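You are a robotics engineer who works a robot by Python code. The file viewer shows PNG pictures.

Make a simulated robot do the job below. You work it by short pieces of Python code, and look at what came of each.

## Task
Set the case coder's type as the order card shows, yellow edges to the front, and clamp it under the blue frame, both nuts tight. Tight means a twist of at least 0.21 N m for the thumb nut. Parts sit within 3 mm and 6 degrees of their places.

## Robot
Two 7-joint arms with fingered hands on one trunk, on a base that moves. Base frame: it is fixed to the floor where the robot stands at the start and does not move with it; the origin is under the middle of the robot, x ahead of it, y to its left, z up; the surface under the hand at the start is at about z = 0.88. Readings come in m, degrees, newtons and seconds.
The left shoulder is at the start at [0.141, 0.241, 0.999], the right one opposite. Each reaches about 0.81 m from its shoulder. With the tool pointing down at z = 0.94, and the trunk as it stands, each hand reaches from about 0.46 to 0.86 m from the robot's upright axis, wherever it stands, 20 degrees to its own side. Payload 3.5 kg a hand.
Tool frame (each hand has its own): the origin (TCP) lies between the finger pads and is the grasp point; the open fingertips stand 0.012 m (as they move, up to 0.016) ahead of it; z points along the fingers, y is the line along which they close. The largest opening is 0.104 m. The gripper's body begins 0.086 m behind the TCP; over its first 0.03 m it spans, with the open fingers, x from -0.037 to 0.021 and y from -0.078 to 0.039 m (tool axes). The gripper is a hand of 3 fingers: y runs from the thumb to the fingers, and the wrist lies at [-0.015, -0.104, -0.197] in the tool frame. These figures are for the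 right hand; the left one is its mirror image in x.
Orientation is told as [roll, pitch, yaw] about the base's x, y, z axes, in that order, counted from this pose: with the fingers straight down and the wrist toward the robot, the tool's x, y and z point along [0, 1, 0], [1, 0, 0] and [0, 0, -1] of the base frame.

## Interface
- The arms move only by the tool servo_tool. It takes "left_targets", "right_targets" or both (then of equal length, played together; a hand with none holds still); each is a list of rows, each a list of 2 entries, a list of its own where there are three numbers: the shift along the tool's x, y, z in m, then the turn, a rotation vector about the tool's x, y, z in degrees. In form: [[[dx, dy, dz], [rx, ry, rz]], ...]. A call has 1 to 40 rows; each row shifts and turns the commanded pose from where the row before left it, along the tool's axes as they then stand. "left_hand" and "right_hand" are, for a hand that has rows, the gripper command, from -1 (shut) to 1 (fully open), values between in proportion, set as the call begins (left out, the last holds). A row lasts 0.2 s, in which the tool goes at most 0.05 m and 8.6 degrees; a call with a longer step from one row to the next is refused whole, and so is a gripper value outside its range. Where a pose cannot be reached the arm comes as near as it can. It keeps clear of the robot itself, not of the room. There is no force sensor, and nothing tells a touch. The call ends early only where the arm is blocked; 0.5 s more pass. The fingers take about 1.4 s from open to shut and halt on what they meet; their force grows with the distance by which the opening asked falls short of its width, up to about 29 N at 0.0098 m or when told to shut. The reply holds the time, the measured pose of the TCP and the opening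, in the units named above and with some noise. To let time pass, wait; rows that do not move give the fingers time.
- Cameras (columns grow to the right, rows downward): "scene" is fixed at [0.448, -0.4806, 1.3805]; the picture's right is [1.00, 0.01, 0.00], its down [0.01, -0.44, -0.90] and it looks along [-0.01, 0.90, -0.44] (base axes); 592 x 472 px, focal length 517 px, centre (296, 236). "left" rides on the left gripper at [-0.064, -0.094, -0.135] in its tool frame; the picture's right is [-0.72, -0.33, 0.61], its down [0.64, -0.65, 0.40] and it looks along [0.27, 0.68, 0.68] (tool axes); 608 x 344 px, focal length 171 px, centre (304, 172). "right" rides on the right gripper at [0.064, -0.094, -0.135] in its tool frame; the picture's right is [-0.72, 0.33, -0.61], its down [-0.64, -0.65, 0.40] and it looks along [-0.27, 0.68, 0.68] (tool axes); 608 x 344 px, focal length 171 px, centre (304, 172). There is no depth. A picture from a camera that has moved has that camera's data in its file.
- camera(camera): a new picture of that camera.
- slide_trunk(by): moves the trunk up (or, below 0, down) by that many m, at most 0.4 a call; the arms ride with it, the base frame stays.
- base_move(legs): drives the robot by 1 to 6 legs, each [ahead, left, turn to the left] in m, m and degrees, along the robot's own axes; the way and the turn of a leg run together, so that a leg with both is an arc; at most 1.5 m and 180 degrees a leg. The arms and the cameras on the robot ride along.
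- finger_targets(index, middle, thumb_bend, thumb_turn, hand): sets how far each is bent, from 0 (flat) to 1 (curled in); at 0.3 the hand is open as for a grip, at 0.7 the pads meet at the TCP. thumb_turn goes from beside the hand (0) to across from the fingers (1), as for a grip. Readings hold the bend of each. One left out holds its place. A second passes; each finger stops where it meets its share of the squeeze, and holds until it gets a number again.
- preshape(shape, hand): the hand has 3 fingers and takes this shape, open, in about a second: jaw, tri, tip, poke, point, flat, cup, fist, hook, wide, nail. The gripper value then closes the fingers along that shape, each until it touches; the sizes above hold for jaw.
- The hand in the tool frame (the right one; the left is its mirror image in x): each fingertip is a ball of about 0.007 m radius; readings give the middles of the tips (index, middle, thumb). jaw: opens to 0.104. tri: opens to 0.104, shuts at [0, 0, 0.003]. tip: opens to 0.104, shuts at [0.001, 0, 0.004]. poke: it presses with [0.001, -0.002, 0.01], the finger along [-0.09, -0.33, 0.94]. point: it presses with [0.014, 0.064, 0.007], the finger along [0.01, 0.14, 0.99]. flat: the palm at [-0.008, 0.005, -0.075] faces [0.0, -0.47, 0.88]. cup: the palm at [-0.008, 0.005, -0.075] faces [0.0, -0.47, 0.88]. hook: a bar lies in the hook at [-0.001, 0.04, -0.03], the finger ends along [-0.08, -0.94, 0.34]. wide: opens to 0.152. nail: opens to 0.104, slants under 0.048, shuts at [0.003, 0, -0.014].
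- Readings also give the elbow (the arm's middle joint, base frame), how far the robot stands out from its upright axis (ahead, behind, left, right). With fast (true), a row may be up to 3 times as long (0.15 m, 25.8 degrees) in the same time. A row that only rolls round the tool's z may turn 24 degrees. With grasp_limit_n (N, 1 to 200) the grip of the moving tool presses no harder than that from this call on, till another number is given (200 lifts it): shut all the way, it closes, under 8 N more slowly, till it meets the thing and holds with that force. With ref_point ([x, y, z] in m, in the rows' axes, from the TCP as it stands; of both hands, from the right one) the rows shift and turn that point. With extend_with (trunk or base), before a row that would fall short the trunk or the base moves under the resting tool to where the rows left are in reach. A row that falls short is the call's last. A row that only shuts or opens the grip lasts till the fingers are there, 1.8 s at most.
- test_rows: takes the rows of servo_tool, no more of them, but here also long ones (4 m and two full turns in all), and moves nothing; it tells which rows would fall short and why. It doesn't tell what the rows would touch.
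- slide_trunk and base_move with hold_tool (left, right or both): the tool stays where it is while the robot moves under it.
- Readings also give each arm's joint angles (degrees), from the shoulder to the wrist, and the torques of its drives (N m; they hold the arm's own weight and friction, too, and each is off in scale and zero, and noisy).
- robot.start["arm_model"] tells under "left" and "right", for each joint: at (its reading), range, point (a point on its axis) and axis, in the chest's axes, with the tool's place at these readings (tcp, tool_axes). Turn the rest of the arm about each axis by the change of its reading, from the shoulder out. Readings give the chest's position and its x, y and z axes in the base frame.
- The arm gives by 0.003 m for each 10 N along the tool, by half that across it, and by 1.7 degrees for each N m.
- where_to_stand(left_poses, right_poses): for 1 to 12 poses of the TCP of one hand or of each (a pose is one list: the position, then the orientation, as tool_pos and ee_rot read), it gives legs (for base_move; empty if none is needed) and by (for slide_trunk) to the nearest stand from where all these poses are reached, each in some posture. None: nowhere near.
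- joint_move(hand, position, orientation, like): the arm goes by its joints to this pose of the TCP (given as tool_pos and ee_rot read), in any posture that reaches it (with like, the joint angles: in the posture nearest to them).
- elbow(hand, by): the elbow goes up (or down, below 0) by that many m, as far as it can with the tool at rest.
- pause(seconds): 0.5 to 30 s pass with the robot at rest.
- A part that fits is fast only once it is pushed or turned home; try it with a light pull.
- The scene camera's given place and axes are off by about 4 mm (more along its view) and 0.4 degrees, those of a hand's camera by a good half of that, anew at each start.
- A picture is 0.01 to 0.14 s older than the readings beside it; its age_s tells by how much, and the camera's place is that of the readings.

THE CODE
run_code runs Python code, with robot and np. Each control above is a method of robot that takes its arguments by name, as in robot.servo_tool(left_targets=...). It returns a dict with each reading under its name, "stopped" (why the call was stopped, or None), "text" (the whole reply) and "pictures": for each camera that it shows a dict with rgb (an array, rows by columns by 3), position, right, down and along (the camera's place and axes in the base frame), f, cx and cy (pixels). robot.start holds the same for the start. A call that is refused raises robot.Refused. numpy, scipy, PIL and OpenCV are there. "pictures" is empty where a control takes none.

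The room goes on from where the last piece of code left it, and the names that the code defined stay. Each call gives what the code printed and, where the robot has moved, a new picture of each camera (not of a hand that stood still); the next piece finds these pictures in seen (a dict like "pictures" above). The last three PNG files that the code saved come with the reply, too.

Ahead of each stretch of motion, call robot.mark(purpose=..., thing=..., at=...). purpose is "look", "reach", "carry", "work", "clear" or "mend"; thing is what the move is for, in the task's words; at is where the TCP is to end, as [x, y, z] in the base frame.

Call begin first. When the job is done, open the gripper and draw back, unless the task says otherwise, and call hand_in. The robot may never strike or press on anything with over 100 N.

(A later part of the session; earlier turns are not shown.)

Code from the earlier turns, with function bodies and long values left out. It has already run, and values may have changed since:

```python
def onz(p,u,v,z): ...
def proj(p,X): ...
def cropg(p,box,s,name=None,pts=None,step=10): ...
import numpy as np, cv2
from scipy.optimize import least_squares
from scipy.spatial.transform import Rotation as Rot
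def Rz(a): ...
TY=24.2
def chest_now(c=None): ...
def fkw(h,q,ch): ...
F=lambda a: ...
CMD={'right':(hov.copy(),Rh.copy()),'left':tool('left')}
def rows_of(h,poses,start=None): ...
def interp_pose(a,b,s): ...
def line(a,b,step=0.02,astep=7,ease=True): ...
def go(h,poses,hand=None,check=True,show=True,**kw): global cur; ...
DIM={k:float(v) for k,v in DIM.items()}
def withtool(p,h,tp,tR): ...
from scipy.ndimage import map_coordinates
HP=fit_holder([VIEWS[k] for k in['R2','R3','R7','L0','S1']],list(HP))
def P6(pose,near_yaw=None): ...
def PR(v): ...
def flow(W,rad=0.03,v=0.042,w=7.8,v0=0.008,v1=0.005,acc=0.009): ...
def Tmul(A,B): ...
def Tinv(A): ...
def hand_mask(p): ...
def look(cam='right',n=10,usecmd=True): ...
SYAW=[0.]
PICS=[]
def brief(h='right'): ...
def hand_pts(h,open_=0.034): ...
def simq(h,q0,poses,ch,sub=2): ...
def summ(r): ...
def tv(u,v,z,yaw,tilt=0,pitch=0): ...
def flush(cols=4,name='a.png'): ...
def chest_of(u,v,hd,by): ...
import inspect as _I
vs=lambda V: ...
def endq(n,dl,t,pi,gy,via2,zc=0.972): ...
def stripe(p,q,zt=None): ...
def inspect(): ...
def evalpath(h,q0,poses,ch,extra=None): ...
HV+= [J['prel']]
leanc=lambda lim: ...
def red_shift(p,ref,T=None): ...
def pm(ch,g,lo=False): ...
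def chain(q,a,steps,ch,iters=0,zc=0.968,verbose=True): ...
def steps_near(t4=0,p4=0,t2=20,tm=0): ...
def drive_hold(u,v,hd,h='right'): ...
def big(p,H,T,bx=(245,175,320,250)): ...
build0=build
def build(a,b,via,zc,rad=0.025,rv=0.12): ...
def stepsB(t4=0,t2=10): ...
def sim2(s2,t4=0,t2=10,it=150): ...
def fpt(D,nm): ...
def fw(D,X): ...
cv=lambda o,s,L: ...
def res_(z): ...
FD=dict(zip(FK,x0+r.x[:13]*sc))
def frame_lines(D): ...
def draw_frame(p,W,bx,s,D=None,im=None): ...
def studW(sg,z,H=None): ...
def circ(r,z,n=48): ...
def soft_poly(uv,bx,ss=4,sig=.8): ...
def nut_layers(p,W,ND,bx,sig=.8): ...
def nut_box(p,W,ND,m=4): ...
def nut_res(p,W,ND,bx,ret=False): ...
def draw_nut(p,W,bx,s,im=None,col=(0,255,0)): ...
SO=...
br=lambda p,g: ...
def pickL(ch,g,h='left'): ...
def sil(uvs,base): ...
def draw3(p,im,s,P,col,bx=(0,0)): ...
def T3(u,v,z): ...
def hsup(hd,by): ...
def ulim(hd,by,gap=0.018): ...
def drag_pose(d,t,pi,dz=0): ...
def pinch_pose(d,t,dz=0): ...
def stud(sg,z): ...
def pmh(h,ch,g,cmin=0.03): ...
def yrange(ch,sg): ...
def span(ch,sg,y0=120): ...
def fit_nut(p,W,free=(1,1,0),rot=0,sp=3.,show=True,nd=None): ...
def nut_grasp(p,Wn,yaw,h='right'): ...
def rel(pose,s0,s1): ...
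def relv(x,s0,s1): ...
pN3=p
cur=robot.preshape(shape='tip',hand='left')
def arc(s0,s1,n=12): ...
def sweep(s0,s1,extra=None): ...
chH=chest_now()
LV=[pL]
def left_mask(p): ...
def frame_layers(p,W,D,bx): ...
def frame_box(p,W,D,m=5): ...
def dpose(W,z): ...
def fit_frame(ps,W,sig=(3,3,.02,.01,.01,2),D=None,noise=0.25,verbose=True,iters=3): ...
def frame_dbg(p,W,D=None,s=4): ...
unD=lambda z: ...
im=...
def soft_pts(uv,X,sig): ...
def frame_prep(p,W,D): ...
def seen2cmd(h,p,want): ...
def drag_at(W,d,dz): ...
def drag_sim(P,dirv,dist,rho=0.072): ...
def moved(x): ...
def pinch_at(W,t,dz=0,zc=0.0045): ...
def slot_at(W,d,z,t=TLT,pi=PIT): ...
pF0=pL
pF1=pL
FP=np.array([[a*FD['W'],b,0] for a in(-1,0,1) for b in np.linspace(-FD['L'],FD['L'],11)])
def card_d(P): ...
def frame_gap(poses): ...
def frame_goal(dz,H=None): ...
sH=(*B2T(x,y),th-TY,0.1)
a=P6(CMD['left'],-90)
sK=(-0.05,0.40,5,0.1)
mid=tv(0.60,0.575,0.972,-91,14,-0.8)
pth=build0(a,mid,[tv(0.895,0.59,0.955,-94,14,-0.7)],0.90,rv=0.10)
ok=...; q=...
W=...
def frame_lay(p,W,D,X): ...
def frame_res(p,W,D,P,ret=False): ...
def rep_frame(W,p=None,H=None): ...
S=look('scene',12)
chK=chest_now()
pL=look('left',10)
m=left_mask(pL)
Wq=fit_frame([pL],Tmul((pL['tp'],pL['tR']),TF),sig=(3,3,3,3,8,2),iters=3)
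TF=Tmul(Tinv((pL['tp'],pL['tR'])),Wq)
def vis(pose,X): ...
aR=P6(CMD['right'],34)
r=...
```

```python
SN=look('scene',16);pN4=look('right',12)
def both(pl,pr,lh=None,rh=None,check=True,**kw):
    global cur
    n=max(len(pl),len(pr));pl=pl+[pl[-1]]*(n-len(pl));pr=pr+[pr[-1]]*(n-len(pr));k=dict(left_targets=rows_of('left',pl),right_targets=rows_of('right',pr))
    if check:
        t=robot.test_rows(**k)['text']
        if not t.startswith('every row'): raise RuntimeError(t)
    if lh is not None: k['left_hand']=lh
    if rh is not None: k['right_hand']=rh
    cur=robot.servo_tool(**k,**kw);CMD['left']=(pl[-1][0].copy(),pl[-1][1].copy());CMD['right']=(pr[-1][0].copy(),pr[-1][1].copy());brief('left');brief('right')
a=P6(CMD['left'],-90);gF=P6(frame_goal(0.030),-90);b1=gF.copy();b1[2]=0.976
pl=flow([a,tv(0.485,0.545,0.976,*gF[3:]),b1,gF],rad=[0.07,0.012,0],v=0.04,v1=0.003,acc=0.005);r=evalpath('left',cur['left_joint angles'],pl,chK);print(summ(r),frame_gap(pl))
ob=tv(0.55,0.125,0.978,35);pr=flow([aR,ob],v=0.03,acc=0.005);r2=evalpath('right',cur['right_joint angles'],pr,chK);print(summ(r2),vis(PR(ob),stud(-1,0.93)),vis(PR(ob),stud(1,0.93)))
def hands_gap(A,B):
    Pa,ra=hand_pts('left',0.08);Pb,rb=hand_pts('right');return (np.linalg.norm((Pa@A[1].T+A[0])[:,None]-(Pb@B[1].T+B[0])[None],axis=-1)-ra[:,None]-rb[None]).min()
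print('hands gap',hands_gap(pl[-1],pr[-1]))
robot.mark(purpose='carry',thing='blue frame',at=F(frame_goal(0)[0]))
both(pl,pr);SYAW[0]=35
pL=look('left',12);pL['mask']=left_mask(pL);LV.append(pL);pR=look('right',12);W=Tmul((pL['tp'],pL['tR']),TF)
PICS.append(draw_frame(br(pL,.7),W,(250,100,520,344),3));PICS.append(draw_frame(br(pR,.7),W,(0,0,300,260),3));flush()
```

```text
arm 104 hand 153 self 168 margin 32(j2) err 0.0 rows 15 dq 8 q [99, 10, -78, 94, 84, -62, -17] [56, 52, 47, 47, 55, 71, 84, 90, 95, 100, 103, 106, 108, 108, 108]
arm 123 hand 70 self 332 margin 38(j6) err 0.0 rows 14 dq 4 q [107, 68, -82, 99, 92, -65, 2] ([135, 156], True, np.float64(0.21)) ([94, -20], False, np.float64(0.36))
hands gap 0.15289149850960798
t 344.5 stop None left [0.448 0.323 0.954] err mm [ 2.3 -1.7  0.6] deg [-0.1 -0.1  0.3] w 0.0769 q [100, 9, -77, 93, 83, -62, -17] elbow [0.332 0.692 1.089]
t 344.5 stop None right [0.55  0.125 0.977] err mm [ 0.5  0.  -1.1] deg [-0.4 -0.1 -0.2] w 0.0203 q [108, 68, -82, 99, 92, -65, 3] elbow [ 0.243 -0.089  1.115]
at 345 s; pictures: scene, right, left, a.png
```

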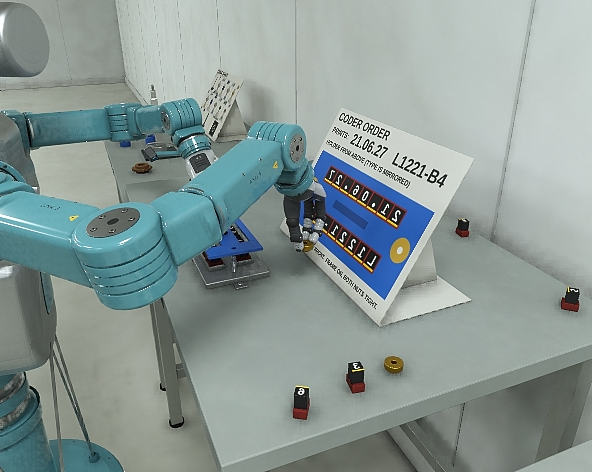

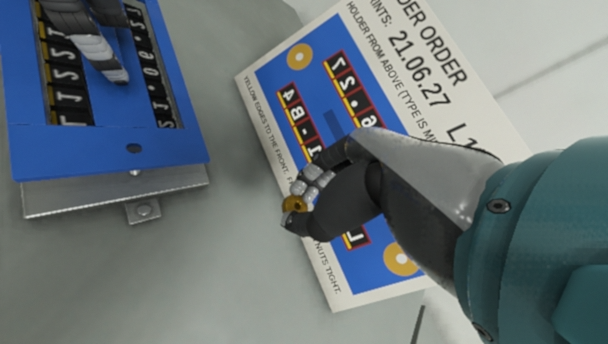

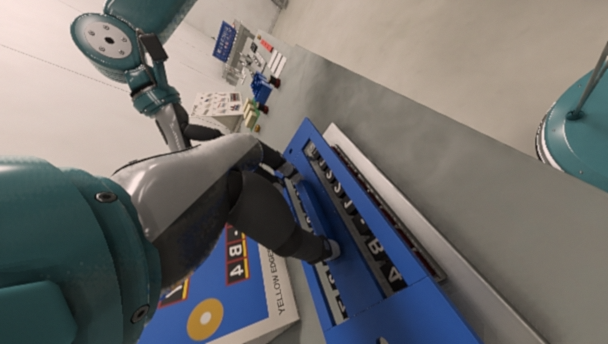

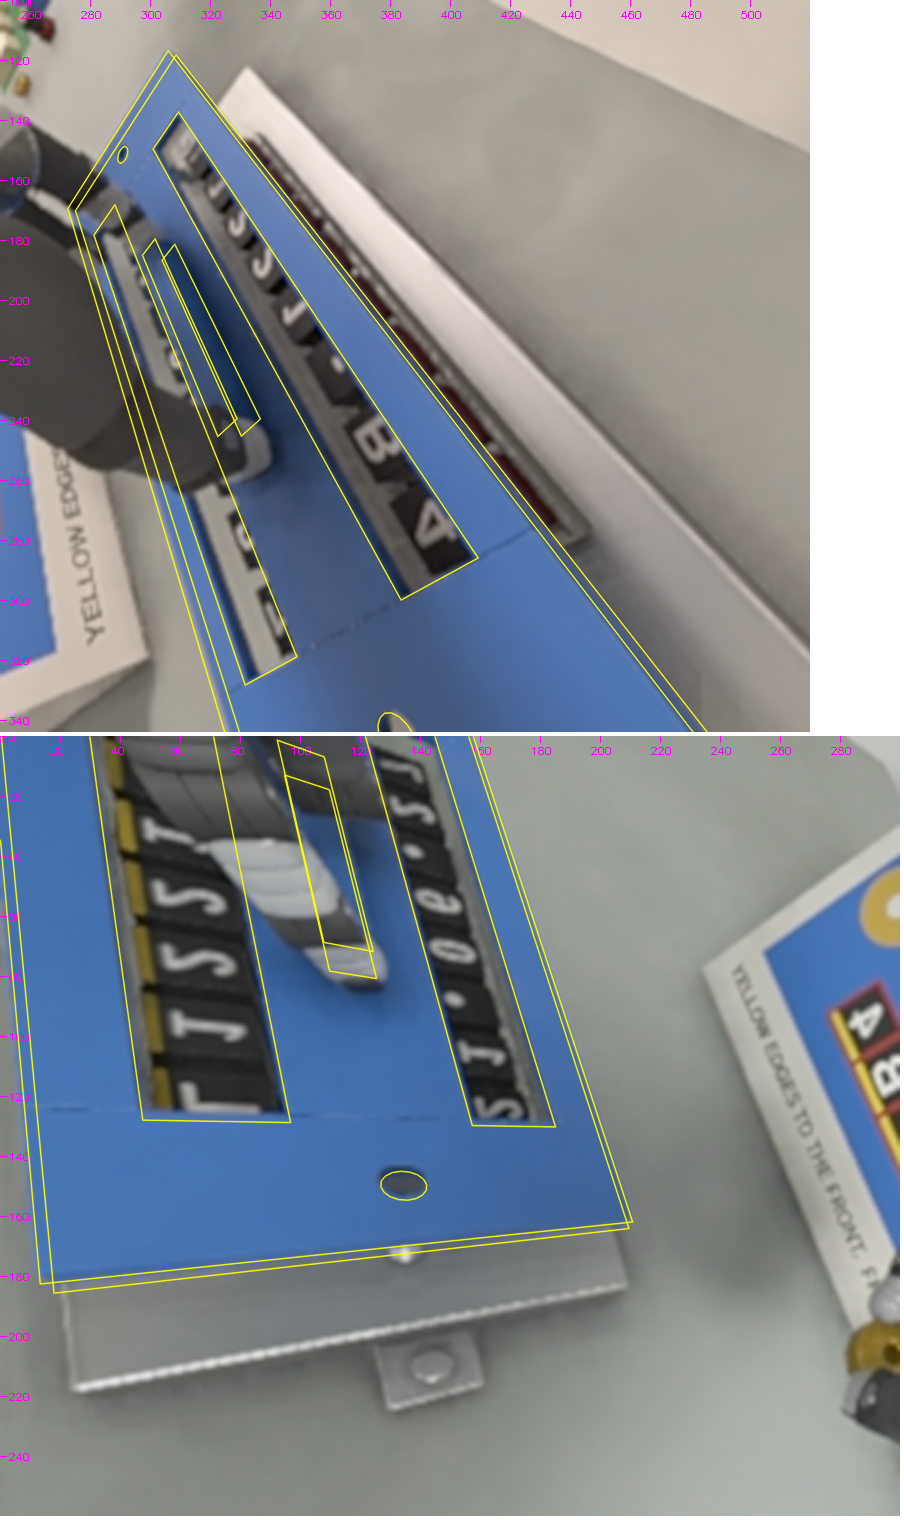

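```python
ZTOP=HP['zp']+DIM['H']+0.0005;RH=Rz(HP['yaw']);OH=np.array([HP['x'],HP['y'],ZTOP])
KEYS=[(r,i) for r in 'bf' for i in range(8)]
gx,gy=np.meshgrid(np.arange(-.005,.00751,.0005),np.arange(-.007,.00701,.0005),indexing='ij')
def grid(k): return np.stack([gx+HP['ro']*(1 if k[0]=='b' else -1),gy+(3.5-k[1])*HP['pitch'],0*gx],-1)@RH.T+OH
GR={k:grid(k) for k in KEYS}
def movecam(p,z):
    """world shift (mm) and turn (deg) of the camera about the holder's middle"""
    R=Rot.from_rotvec(np.radians(RH@z[3:])).as_matrix();return {**p,'position':R@(p['position']-OH)+OH+RH@z[:3]*1e-3,'right':R@p['right'],'down':R@p['down'],'along':R@p['along']}
def samp(p,k,ch=2):
    uv=proj(p,GR[k])-.5;I=p.setdefault('_sp',None)
    return map_coordinates(p['_B'],[uv[...,1],uv[...,0]],order=1,mode='nearest')
def vismask(p,k,m):
    uv=proj(p,GR[k]);ins=(uv[...,0]>1)&(uv[...,0]<m.shape[1]-1)&(uv[...,1]>1)&(uv[...,1]<m.shape[0]-1)&(((GR[k]-p['position'])@p['along'])>0.03)
    return ins&(map_coordinates(m,[uv[...,1]-.5,uv[...,0]-.5],order=1,mode='nearest')>.99)
REF=[]
for i,p in enumerate(HV):
    p=dict(p);p['_B']=p['rgb'][...,2].astype(float);m=cv2.erode(hand_mask(p),np.ones((7,7)));vk={}
    for k in p['placed']:
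        c_=GR[k].mean((0,1));d=c_-p['position']
        if np.linalg.norm((c_-p['tp'])[:2])<0.03 or np.linalg.norm(d)>0.24 or -d[2]/np.linalg.norm(d)<0.55: continue
        if vismask(p,k,m).all(): vk[k]=np.ones(gx.shape,bool)
    if len(vk)>=4: p['vk']=vk;p['i']=i;p['z']=np.zeros(6);REF.append(p)
print([(p['i'],len(p['vk'])) for p in REF])
def nrm(a,m): a=a[m]-a[m].mean();return a/(a.std()+1e-6)
def templates(ps):
    T={}
    for k in KEYS:
        L=[(lambda a:(a-np.percentile(a,15))/(np.percentile(a,98)-np.percentile(a,15)))(samp(movecam(p,p['z']),k)) for p in ps if k in p['vk']]
        if L: T[k]=np.mean(L,0)
    return T
def glyph_res(p,z,T):
    q=movecam(p,z);return np.concatenate([(nrm(samp(q,k),m)-nrm(T[k],m))*0.5 for k,m in p['vk'].items() if k in T])
ZS=np.array([1.2,1.2,0.8,.15,.15,.2])
for it in range(8):
    TPL=templates(REF)
    for p in REF:
        r=least_squares(lambda z:np.r_[glyph_res(p,z-10,TPL),(z-10)/ZS*2],p['z']+10,diff_step=0.01,max_nfev=6);p['z']=r.x-10
    mz=np.mean([p['z'] for p in REF],0)
    for p in REF: p['z']=p['z']-mz*[1,1,0,0,0,1]
TPL=templates(REF)
for p in REF: print(p['i'],p['z'].round(2))
im=np.concatenate([np.concatenate([TPL.get((r,i),0*gx)[::-1,::-1] for i in range(8)],1) for r in 'bf'],0);PICS.append(np.stack([cv2.resize(np.uint8(np.clip(im*255,0,255)),None,fx=5,fy=5,interpolation=cv2.INTER_CUBIC)]*3,-1));flush()
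byi={p['i']:p for p in REF}
for i,sg,uv in SO:
    if i in byi:
        q=movecam(byi[i],byi[i]['z']);print(i,sg,[(((onz(q,*uv,ZTOP+dz)-OH)@RH)[:2]*1e3).round(1).tolist() for dz in(-.002,0,.002)])
```

```text
Traceback (most recent call last):
  File "code194", line 19, in <module>
    for k in p['placed']:
             ~^^^^^^^^^^
KeyError: 'placed'
at 345 s; pictures: none, as the robot has not moved
```

```python
last=[]
for p in HV:
    if 'placed' in p: last=p['placed']
    else: p['placed']=last
REF=[]
for i,p in enumerate(HV):
    p=dict(p);p['_B']=p['rgb'][...,2].astype(float);m=cv2.erode(hand_mask(p),np.ones((7,7)));vk={}
    for k in p['placed']:
        c_=GR[k].mean((0,1));d=c_-p['position']
        if np.linalg.norm((c_-p['tp'])[:2])<0.03 or np.linalg.norm(d)>0.24 or -d[2]/np.linalg.norm(d)<0.55: continue
        if vismask(p,k,m).all(): vk[k]=np.ones(gx.shape,bool)
    if len(vk)>=4: p['vk']=vk;p['i']=i;p['z']=np.zeros(6);REF.append(p)
print([(p['i'],len(p['vk'])) for p in REF])
def nrm(a,m): a=a[m]-a[m].mean();return a/(a.std()+1e-6)
def templates(ps):
    T={}
    for k in KEYS:
        L=[(lambda a:(a-np.percentile(a,15))/(np.percentile(a,98)-np.percentile(a,15)))(samp(movecam(p,p['z']),k)) for p in ps if k in p['vk']]
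        if L: T[k]=np.mean(L,0)
    return T
def glyph_res(p,z,T):
    q=movecam(p,z);return np.concatenate([(nrm(samp(q,k),m)-nrm(T[k],m))*0.5 for k,m in p['vk'].items() if k in T])
ZS=np.array([1.2,1.2,0.8,.15,.15,.2])
for it in range(8):
    TPL=templates(REF)
    for p in REF:
        r=least_squares(lambda z:np.r_[glyph_res(p,z-10,TPL),(z-10)/ZS*2],p['z']+10,diff_step=0.01,max_nfev=6);p['z']=r.x-10
    mz=np.mean([p['z'] for p in REF],0)
    for p in REF: p['z']=p['z']-mz*[1,1,0,0,0,1]
TPL=templates(REF)
for p in REF: print(p['i'],p['z'].round(2))
im=np.concatenate([np.concatenate([TPL.get((r,i),0*gx)[::-1,::-1] for i in range(8)],1) for r in 'bf'],0);PICS.append(np.stack([cv2.resize(np.uint8(np.clip(im*255,0,255)),None,fx=5,fy=5,interpolation=cv2.INTER_CUBIC)]*3,-1));flush()
byi={p['i']:p for p in REF}
for i,sg,uv in SO:
    if i in byi:
        q=movecam(byi[i],byi[i]['z']);print(i,sg,[(((onz(q,*uv,ZTOP+dz)-OH)@RH)[:2]*1e3).round(1).tolist() for dz in(-.002,0,.002)])
```

```text
[(0, 4), (1, 5), (2, 4), (4, 9), (5, 7), (6, 8), (8, 11), (9, 7), (10, 13), (11, 13), (12, 11), (13, 11)]
0 [-0.24  1.88 -0.27 -0.01  0.    0.03]
1 [ 0.4   2.09 -0.72  0.03  0.01  0.04]
2 [-2.34 -0.51 -1.35  0.04 -0.    0.02]
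4 [ 0.1   1.28 -0.66 -0.04  0.01  0.05]
5 [-0.18  0.91 -0.74 -0.04  0.03  0.09]
6 [-0.18  0.64 -0.49 -0.03  0.    0.08]
8 [-0.59 -0.39 -0.92  0.01  0.02 -0.08]
9 [-0.46 -1.06 -1.61 -0.05  0.04  0.06]
10 [ 0.88 -0.61 -0.92 -0.02  0.03 -0.03]
11 [ 0.78 -0.86 -0.71 -0.03  0.01  0.07]
12 [ 0.54 -1.67 -0.78  0.01  0.01 -0.16]
13 [ 1.29 -1.7  -0.52 -0.09  0.   -0.15]
0 1 [[0.3, 109.8], [0.8, 110.2], [1.3, 110.6]]
1 1 [[0.9, 109.9], [1.4, 110.4], [1.9, 110.9]]
4 -1 [[-0.3, -106.8], [-1.4, -105.6], [-2.5, -104.4]]
5 -1 [[-0.1, -106.9], [-1.3, -105.6], [-2.5, -104.3]]
6 -1 [[-0.0, -107.2], [-0.9, -105.8], [-1.9, -104.3]]
8 -1 [[-0.6, -106.7], [-0.6, -106.4], [-0.7, -106.0]]
12 -1 [[-0.6, -107.6], [0.3, -106.9], [1.2, -106.2]]
13 -1 [[-0.5, -107.4], [0.9, -106.5], [2.2, -105.7]]
at 345 s; pictures: a.png
```

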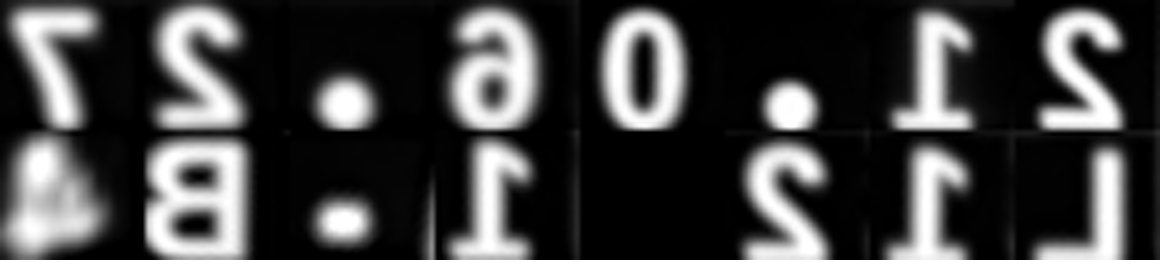

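```python
TPL.pop(('f',0),None)
STUD={-1:np.array([-0.0004,-0.1070,-0.0017]),1:np.array([0.0005,0.1099,-0.0017])}
def left_hand_in(p,pl):
    """mask of the left hand's fingers in another camera"""
    m=np.zeros(p['rgb'].shape[:2],np.uint8);t=pl['state']['left_fingertips']
    for ch,rs in [([t[0],[0.003,0.055,-0.03],[0.005,0.04,-0.065]],[.010,.015,.024]),([t[2],[0,-0.055,-0.03],[0,-0.04,-0.075]],[.011,.016,.024]),([t[1],[0.009,0.02,-0.035],[0.009,0.04,-0.06]],[.01,.013,.02])]:
        ch=np.array(ch,float)
        for s in np.linspace(0,2,25):
            X=pl['tp']+pl['tR']@np.array([np.interp(s,[0,1,2],ch[:,j]) for j in range(3)]);d=(X-p['position'])@p['along']
            if d>0.02: uv=proj(p,X);rr=np.interp(s,[0,1,2],rs)*p['f']/d*np.linalg.norm(X-p['position'])/d;cv2.circle(m,(int(uv[0]),int(uv[1])),int(rr+1.5),1,-1)
    return 1.-m
def prep_view(p,W,m):
    p=dict(p);p['mask']=m;p['_B']=p['rgb'][...,2].astype(float);X=np.stack(np.meshgrid(np.arange(608)+.5,np.arange(344)+.5),-1)
    up=(W[0][2]+FD['t']>ZTOP+0.001)
    free=frame_lay(p,W,FD,X)[...,2]>.97 if up else np.ones((344,608),bool);free=cv2.erode((free*m).astype(np.uint8),np.ones((3,3),np.uint8)).astype(float);p['vk']={}
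    for k in TPL:
        v=vismask(p,k,free)
        if v.mean()>0.35 and TPL[k][v].std()>0.2: p['vk'][k]=v
    return p
def joint_fit(ps,W,iters=3,wsig=(3,3,3,2,3,2),z0=None):
    x=np.zeros(6+6*len(ps))
    for j in range(len(ps)): x[6+6*j+2]=-0.8
    if z0 is not None: x[6:]=z0
    zs=np.array([2,2,1.2,.25,.25,.3]);c0=np.array([0,0,-0.8,0,0,0])
    for it in range(iters):
        Wc=dpose(W,x);Q=[]
        for j,p in enumerate(ps):
            q=prep_view(movecam(p,x[6+6*j:12+6*j]),Wc,p['mask']);Q.append(({**p,'_B':q['_B'],'vk':q['vk']},frame_prep(q,Wc,FD)))
        def f(z):
            z=z-10;r=[z[:6]/wsig]
            for j,(p,P) in enumerate(Q):
                zz=z[6+6*j:12+6*j];r+=[frame_res(movecam(p,zz),dpose(W,z),FD,P)/0.35,(zz-c0)/zs*2]
                if p['vk']: r.append(glyph_res(p,zz,TPL)*0.7)
            return np.concatenate(r)
        r=least_squares(f,x+10,diff_step=0.005,max_nfev=8);x=r.x-10
    print('frame change',x[:6].round(2),'cams',x[6:].reshape(-1,6).round(2).tolist(),[len(p['vk']) for p,P in Q]);return dpose(W,x),x[6:].reshape(-1,6)
def holes_off(W):
    o={sg:((W[0]+W[1]@[0,sg*FD['hy'],0]-OH)@RH-STUD[sg])*1e3 for sg in(-1,1)}
    print('hole underside - stud top (back,left,up): right',o[-1].round(2),'left',o[1].round(2),'roll %.2f'%np.degrees(Rot.from_matrix(RH.T@W[1]).as_rotvec())[1]);return o
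pL['mask']=left_mask(pL);pL['mask'][:150,:285]=0;pR['mask']=hand_mask(pR)*left_hand_in(pR,pL);pR['mask'][:,235:]=0
Wj,Z=joint_fit([pL,pR],W);holes_off(Wj)
def show_joint(ps,Z,W,bxs,s=3):
    for p,z,bx in zip(ps,Z,bxs):
        q=movecam(p,z);im=draw_frame(br(q,.7),W,bx,s)
        for k in KEYS: cv2.polylines(im,[np.int32(((proj(q,np.array([[a*.0087+HP['ro']*(1 if k[0]=='b' else -1),b*.0083+(3.5-k[1])*HP['pitch']+.0014,0] for a,b in[(-1,-1),(1,-1),(1,1),(-1,1)]])@RH.T+OH)-bx[:2])*s-.5)*16)],True,(0,255,0),1,cv2.LINE_AA,4)
        for sg in(-1,1):
            for dz in(0,-0.0328): cv2.polylines(im,[np.int32(((proj(q,(circ(.004,dz)+STUD[sg])@RH.T+OH)-bx[:2])*s-.5)*16)],True,(255,0,0),1,cv2.LINE_AA,4)
        PICS.append(im)
show_joint([pL,pR],Z,Wj,[(260,105,460,344),(0,0,230,230)],3);flush()
for ps in ([pL],[pR]):
    Wx,_=joint_fit(ps,W);holes_off(Wx)
```

```text
frame change [0.4  0.05 0.52 0.45 1.59 0.63] cams [[0.82, 0.05, -0.06, 0.07, 0.07, 0.39], [0.73, -0.97, -1.26, 0.04, 0.39, 0.34]] [4, 8]
hole underside - stud top (back,left,up): right [ 2.56 -1.98  9.67] left [-1.11 -1.91 11.24] roll 1.60
frame change [-0.34  0.65  1.73  0.78  1.92  0.94] cams [[0.46, 0.6, 0.71, 0.23, -0.03, 0.61]] [4]
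hole underside - stud top (back,left,up): right [ 2.38 -1.37 10.25] left [-2.42 -1.32 13.09] roll 1.92
frame change [ 0.56  0.74 -0.54  0.31  1.29  0.43] cams [[0.84, -0.38, -1.84, 0.1, 0.35, 0.21]] [8]
hole underside - stud top (back,left,up): right [ 2.34 -1.29  8.88] left [-0.56 -1.21  9.91] roll 1.29
at 345 s; pictures: a.png
```

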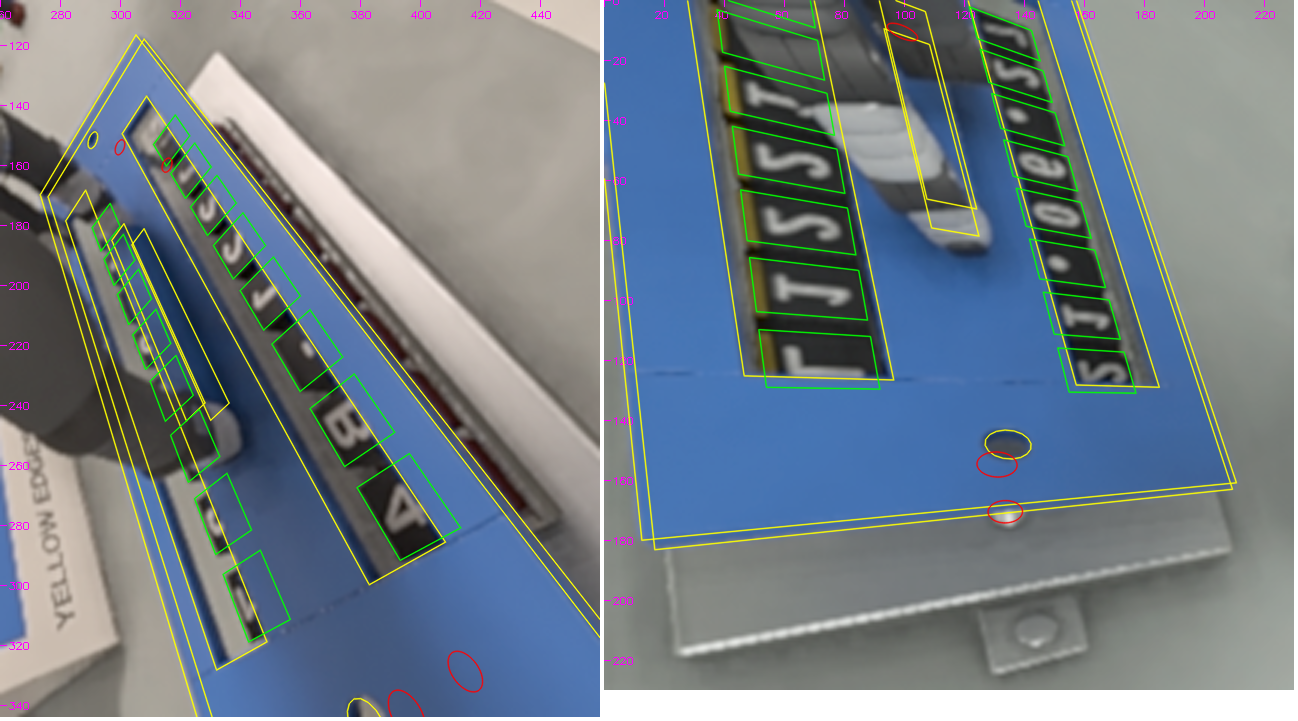

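```python
def frame_target(up):
    c=(STUD[1]+STUD[-1])/2;d=STUD[1]-STUD[-1];return OH+RH@(c+[0,0,up]),RH@Rz(np.degrees(np.arctan2(-d[0],d[1])))
def move_frame(W,up,off=(0,0,0),gain=1.0):
    want=frame_target(up);want=(want[0]+RH@np.array(off),want[1]);D=Tmul(want,Tinv(W));g=Tmul(D,CMD['left']);return g
def meas_frame(Wguess,z0=None,show=True):
    global pL,pR
    pL=look('left',12);pR=look('right',12);pL['mask']=left_mask(pL);pL['mask'][:150,:285]=0;pR['mask']=hand_mask(pR)*left_hand_in(pR,pL);pR['mask'][:,235:]=0
    Wj,Z=joint_fit([pL,pR],Wguess,z0=z0);o=holes_off(Wj)
    if show: show_joint([pL,pR],Z,Wj,[(260,105,460,344),(0,0,230,230)],3)
    return Wj,Z,o
Wj=(Wj[0]+RH@[0,0.0003,0],Wj[1]);g=move_frame(Wj,0.005);print(P6(g,-90)-P6(CMD['left'],-90))
go('left',line(CMD['left'],g,0.003,1,ease=False))
Wj,Z,o=meas_frame(frame_target(0.005),Z.ravel());flush()
for ps in ([pL],[pR]):
    Wx,_=joint_fit(ps,Wj);holes_off(Wx)
PICS.append(cropg(pR,(110,130,160,185),12));flush(name='b.png')
```

```text
[-0.0018  0.0012 -0.0055 -0.8647  1.5971 -0.4144]
t 345.2 stop None left [0.445 0.326 0.947] err mm [ 0.2 -1.9 -0.7] deg [0.2 0.2 0.1] w 0.0769 q [99, 10, -78, 95, 82, -61, -17] elbow [0.331 0.697 1.085]
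frame change [-0.76 -0.19 -0.64  0.32 -0.12  0.1 ] cams [[0.66, 0.16, -0.34, 0.27, -0.09, 0.61], [0.64, -1.11, -1.17, 0.01, 0.4, 0.47]] [8, 9]
hole underside - stud top (back,left,up): right [-0.57 -0.23  3.75] left [-0.95 -0.14  4.97] roll -0.12
frame change [-1.04  0.16  1.2   0.59  0.77  0.24] cams [[0.41, 0.19, -0.12, 0.34, -0.09, 0.6]] [8]
hole underside - stud top (back,left,up): right [-1.17 -0.06  3.82] left [-2.44  0.01  7.29] roll 0.65
frame change [ 0.27  1.31 -1.47  0.07 -0.38 -0.38] cams [[0.87, 0.06, -2.26, 0.16, 0.22, 0.15]] [9]
hole underside - stud top (back,left,up): right [-1.02  1.09  2.15] left [0.05 1.18 3.64] roll -0.50
at 345 s; pictures: scene, left, a.png, b.png
```

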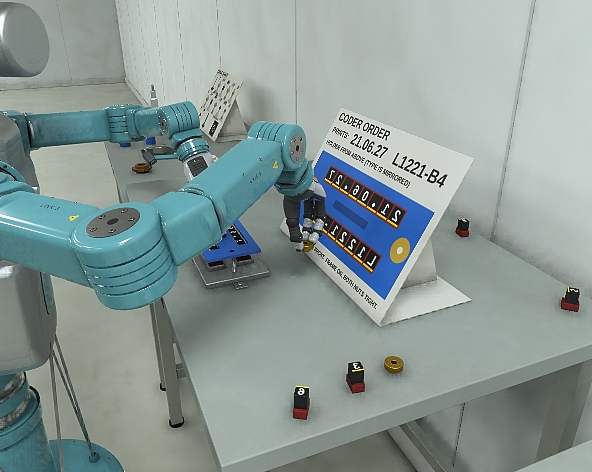

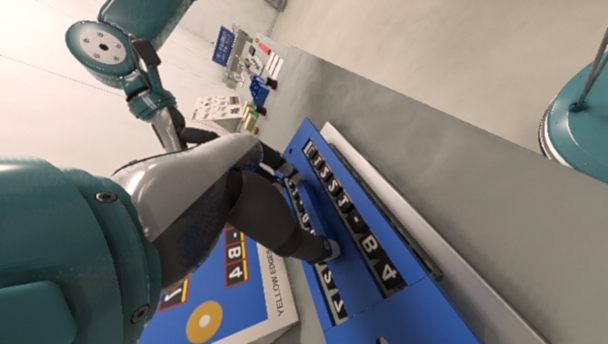

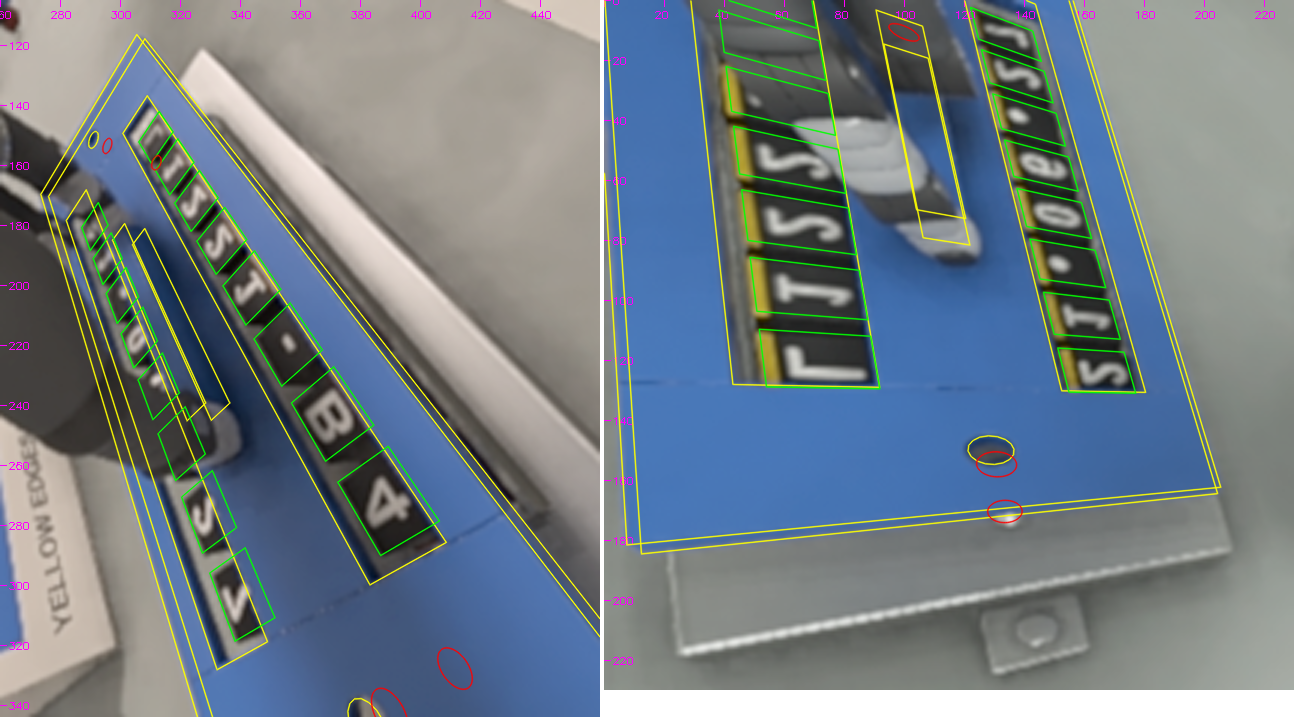

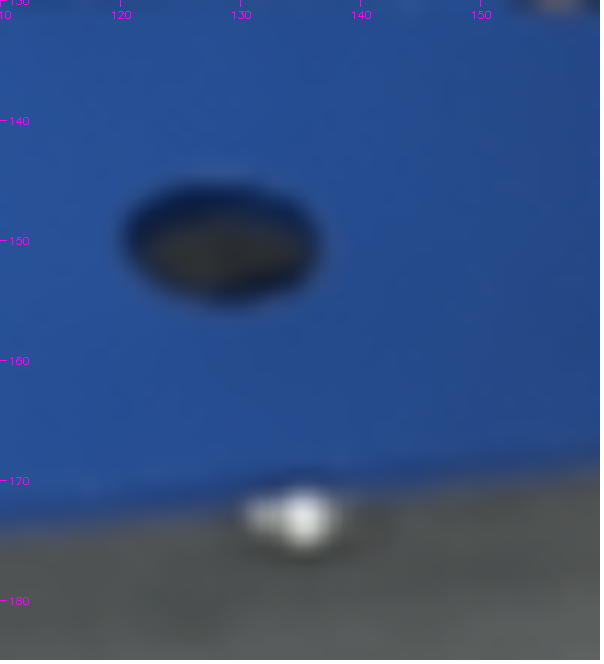

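```python
g1=move_frame(Wj,0.0040,off=(-0.0001,-0.0002,0));g2=(g1[0]+[0,0,-0.0095],g1[1]);TFh=Tmul(Tinv((pL['tp'],pL['tR'])),fit_frame([pL],Tmul((pL['tp'],pL['tR']),TF),sig=(3,3,3,3,5,2)));pLh=pL
go('left',[g1]+[interp_pose(g1,g2,s) for s in(.15,.4,.7,1)])
Wj2,Z,o=meas_frame(frame_target(-0.0055),Z.ravel());flush()
Tn=Tmul(Tinv((pL['tp'],pL['tR'])),fit_frame([pL],Tmul((pL['tp'],pL['tR']),TFh),sig=(3,3,3,3,5,2)));print(cur['left_joint torques'],pLh['state']['left_joint torques'])
PICS.append(cropg(pR,(110,130,160,185),12));flush(name='b.png')
```

```text
frame change [-1.05  0.07  0.92  0.6   1.91  0.24] sd [0.12 0.05 0.15 0.08 0.13 0.04] rms 0.092
t 346.7 stop None left [0.446 0.325 0.943] err mm [ 0.5 -2.4  5.6] deg [0.9 0.2 0.4] w 0.0761 q [98, 10, -78, 95, 81, -61, -17] elbow [0.328 0.7   1.083]
frame change [ 0.37  0.48  5.98  0.9  -7.9   0.1 ] cams [[-0.92, 0.39, 3.47, 0.41, -0.57, 0.7], [-0.12, -1.68, -1.21, -0.17, 0.34, 0.24]] [7, 7]
hole underside - stud top (back,left,up): right [ 0.67  0.44 -1.2 ] left [0.07 0.51 2.17] roll -7.90
frame change [ 1.9   0.29  0.67  0.72 -6.87 -0.04] sd [0.12 0.05 0.14 0.08 0.15 0.04] rms 0.087
[12.14, 0.22, 3.65, -0.86, -0.25, 0.06, -0.04] [15.61, -0.17, 7.45, 0.54, -0.11, 0.96, 0.06]
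at 347 s; pictures: scene, left, a.png, b.png
```

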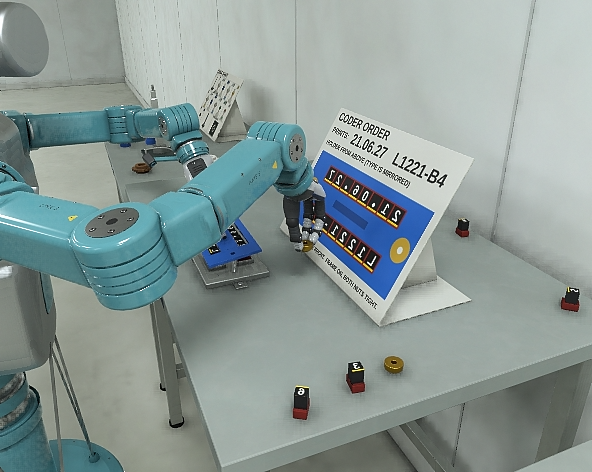

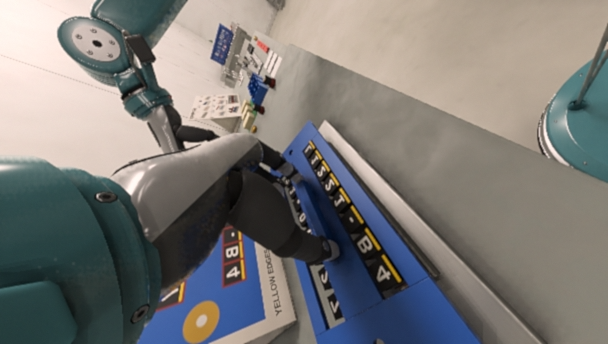

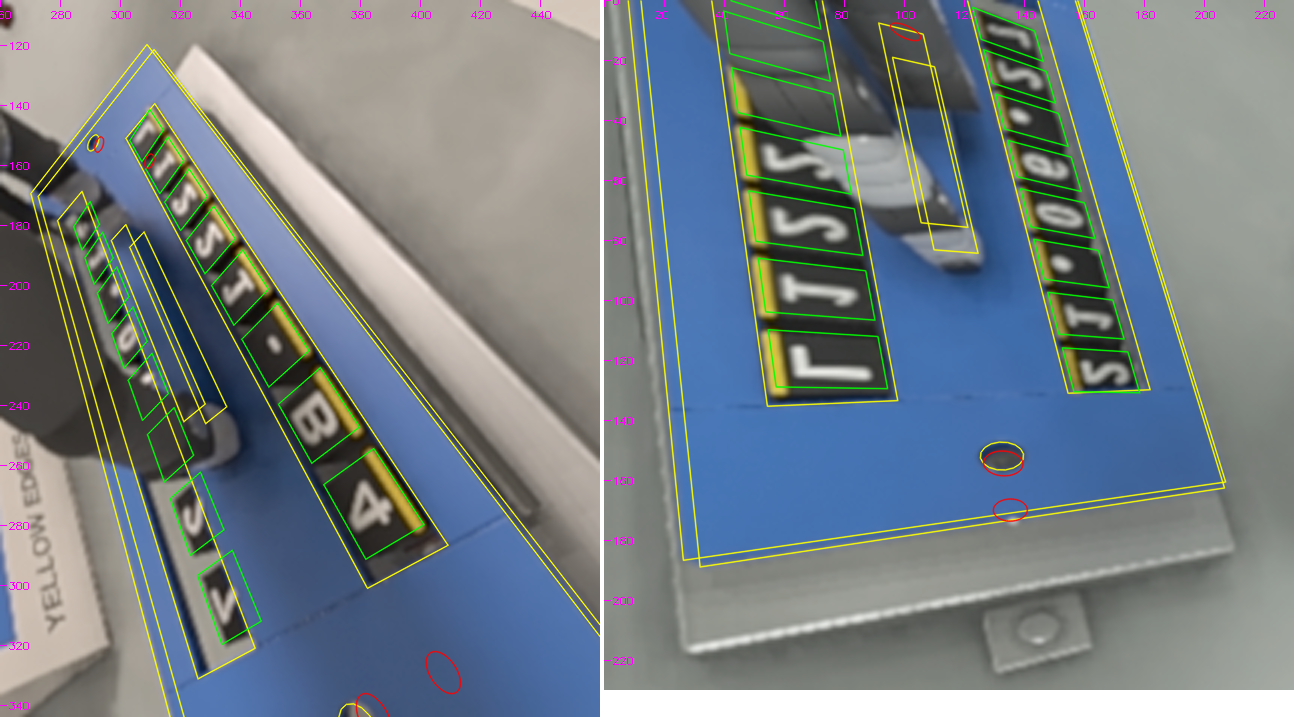

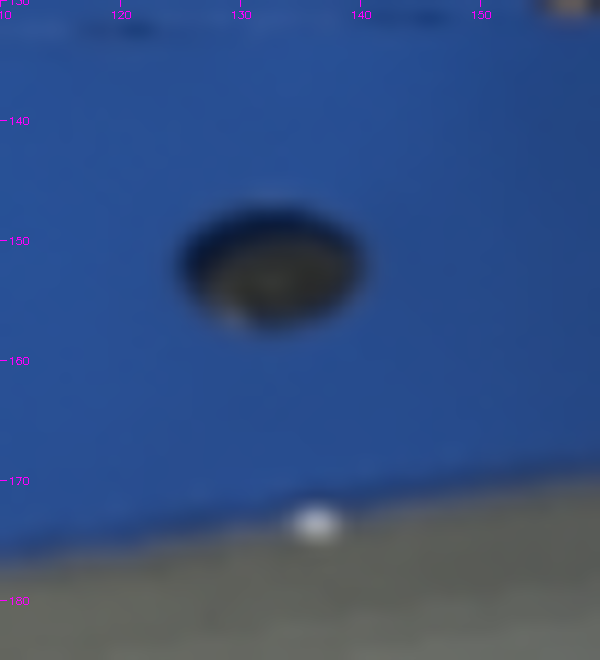

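```python
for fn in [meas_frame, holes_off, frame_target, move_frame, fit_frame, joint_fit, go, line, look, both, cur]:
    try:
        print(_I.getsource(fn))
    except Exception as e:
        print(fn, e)
print(CMD['left'])
print(cur('left'))
```

```text
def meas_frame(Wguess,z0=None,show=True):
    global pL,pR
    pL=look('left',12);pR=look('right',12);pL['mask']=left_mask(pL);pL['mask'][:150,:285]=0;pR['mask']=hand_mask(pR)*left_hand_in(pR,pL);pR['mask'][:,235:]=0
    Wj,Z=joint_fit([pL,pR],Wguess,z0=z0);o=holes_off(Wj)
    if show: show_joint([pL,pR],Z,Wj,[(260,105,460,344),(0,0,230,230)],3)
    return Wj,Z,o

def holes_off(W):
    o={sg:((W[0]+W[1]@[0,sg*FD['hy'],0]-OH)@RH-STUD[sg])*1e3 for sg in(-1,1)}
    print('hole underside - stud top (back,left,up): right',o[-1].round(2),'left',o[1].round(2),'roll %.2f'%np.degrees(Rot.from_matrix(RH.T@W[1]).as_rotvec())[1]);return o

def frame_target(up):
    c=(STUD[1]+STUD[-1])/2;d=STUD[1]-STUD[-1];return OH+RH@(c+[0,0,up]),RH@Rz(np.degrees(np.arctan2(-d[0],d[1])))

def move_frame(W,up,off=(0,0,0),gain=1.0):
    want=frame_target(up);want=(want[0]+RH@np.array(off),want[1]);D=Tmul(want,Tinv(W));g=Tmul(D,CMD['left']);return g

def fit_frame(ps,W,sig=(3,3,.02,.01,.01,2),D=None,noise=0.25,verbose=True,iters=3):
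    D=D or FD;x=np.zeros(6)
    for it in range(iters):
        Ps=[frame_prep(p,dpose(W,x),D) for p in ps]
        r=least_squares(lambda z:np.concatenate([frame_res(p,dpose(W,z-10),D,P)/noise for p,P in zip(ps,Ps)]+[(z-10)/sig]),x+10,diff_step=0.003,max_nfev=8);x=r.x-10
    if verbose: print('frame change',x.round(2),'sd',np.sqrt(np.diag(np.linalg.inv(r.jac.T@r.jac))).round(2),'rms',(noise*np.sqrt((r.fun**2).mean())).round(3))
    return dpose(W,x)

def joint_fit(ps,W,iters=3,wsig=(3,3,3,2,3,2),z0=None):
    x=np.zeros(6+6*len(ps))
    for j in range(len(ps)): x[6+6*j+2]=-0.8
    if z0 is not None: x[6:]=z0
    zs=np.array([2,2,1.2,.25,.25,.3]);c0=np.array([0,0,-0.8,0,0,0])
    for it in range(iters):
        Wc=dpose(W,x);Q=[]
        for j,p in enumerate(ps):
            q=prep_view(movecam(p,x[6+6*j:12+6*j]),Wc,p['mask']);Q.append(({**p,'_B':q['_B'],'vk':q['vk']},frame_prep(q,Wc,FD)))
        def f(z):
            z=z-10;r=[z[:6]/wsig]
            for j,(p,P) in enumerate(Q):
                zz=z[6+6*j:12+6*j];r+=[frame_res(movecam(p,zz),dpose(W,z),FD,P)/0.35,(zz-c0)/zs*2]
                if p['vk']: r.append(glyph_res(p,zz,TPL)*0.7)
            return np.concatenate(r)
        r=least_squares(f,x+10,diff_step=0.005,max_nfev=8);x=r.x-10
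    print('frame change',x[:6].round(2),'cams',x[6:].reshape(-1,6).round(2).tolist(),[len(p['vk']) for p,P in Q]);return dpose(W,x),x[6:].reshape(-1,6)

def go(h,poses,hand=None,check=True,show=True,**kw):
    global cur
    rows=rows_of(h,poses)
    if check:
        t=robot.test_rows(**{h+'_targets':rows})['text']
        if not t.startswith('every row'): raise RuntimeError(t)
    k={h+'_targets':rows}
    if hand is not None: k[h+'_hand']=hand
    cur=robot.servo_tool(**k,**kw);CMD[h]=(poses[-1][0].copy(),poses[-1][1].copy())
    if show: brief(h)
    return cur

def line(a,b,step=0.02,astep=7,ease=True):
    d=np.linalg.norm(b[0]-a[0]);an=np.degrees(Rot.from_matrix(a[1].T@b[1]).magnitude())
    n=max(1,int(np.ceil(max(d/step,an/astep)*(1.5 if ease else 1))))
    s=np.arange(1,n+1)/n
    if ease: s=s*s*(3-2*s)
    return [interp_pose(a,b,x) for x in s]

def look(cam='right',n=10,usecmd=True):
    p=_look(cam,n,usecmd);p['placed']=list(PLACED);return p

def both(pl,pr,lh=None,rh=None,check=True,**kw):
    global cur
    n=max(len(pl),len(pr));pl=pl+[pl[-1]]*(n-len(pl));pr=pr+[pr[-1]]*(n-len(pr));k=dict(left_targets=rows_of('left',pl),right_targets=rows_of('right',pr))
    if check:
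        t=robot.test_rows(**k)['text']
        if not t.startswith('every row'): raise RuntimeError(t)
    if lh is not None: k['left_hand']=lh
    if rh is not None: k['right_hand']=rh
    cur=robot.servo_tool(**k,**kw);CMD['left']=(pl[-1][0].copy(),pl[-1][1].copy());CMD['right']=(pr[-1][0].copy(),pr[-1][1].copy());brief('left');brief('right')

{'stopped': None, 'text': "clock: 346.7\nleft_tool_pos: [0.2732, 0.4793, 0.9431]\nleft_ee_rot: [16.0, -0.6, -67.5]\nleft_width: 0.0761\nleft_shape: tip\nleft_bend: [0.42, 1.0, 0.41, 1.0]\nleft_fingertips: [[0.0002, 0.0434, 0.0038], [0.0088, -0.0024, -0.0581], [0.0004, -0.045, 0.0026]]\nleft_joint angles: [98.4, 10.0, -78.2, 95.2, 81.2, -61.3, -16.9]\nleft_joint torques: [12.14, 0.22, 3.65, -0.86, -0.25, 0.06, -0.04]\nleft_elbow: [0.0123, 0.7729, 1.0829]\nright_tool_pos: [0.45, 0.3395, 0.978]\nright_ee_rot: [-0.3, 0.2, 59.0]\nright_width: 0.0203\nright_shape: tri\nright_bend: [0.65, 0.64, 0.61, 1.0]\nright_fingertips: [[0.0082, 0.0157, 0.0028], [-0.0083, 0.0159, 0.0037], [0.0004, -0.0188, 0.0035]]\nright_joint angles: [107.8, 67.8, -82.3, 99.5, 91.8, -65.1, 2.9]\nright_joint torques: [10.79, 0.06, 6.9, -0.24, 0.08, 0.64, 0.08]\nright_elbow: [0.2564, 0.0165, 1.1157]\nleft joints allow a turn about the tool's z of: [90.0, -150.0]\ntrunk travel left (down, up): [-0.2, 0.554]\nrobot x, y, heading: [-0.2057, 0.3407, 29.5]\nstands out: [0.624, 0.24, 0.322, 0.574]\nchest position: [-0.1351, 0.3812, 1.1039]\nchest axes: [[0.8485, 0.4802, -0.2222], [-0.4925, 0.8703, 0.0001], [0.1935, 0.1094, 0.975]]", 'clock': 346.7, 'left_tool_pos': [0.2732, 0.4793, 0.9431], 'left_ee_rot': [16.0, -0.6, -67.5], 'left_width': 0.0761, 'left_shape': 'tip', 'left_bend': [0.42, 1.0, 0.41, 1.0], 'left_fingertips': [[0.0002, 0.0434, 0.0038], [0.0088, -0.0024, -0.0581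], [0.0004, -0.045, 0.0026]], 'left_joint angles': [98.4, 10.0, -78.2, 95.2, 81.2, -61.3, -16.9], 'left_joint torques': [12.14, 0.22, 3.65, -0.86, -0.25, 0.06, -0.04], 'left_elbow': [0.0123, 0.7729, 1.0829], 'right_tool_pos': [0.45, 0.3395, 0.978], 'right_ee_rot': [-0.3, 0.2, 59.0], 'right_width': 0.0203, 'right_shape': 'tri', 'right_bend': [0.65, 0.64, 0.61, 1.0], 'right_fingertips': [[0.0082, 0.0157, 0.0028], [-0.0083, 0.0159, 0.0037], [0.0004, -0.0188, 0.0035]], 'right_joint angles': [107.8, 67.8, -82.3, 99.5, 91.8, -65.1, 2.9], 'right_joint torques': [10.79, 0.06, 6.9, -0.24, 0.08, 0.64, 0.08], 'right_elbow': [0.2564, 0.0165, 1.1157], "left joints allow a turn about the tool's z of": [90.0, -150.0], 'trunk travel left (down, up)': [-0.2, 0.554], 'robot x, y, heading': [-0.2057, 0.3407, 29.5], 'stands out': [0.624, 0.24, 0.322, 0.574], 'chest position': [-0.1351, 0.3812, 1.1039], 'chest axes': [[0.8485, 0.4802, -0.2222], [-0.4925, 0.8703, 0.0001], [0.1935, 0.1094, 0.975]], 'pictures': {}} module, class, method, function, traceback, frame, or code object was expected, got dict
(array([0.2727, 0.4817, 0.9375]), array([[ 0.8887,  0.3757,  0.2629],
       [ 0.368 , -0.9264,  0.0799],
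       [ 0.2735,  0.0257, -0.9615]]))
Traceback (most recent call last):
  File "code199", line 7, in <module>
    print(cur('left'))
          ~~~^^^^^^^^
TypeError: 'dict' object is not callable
at 347 s; pictures: none, as the robot has not moved
```

```python
pS=look('scene',6);pL=look('left',8);pR=look('right',8)
from PIL import Image
def sv(name,rgb,box=None,k=3):
    im=Image.fromarray(np.clip(rgb,0,255).astype(np.uint8))
    if box: im=im.crop(box)
    im=im.resize((im.width*k,im.height*k),Image.LANCZOS);im.save(name)
print(proj(pS,OH))
sv('a.png',pS['rgb'],(140,60,340,220),5)
sv('b.png',pL['rgb'],None,2)
sv('c.png',pR['rgb'],None,2)
print(FD)
```

```text
[218.4508 232.9794]
{'x': np.float64(0.7006232663604383), 'y': np.float64(0.5957199836730748), 'yaw': np.float64(23.31854189529332), 'L': 0.126, 'W': 0.0522, 't': 0.005, 'ro': 0.0281, 'sw': 0.01055, 'sl': 0.0893, 'hy': 0.1085, 'hl': 0.0383, 'hw': 0.0047, 'hh': 0.0101, 'hr': 0.0044}
at 347 s; pictures: a.png, b.png, c.png
```

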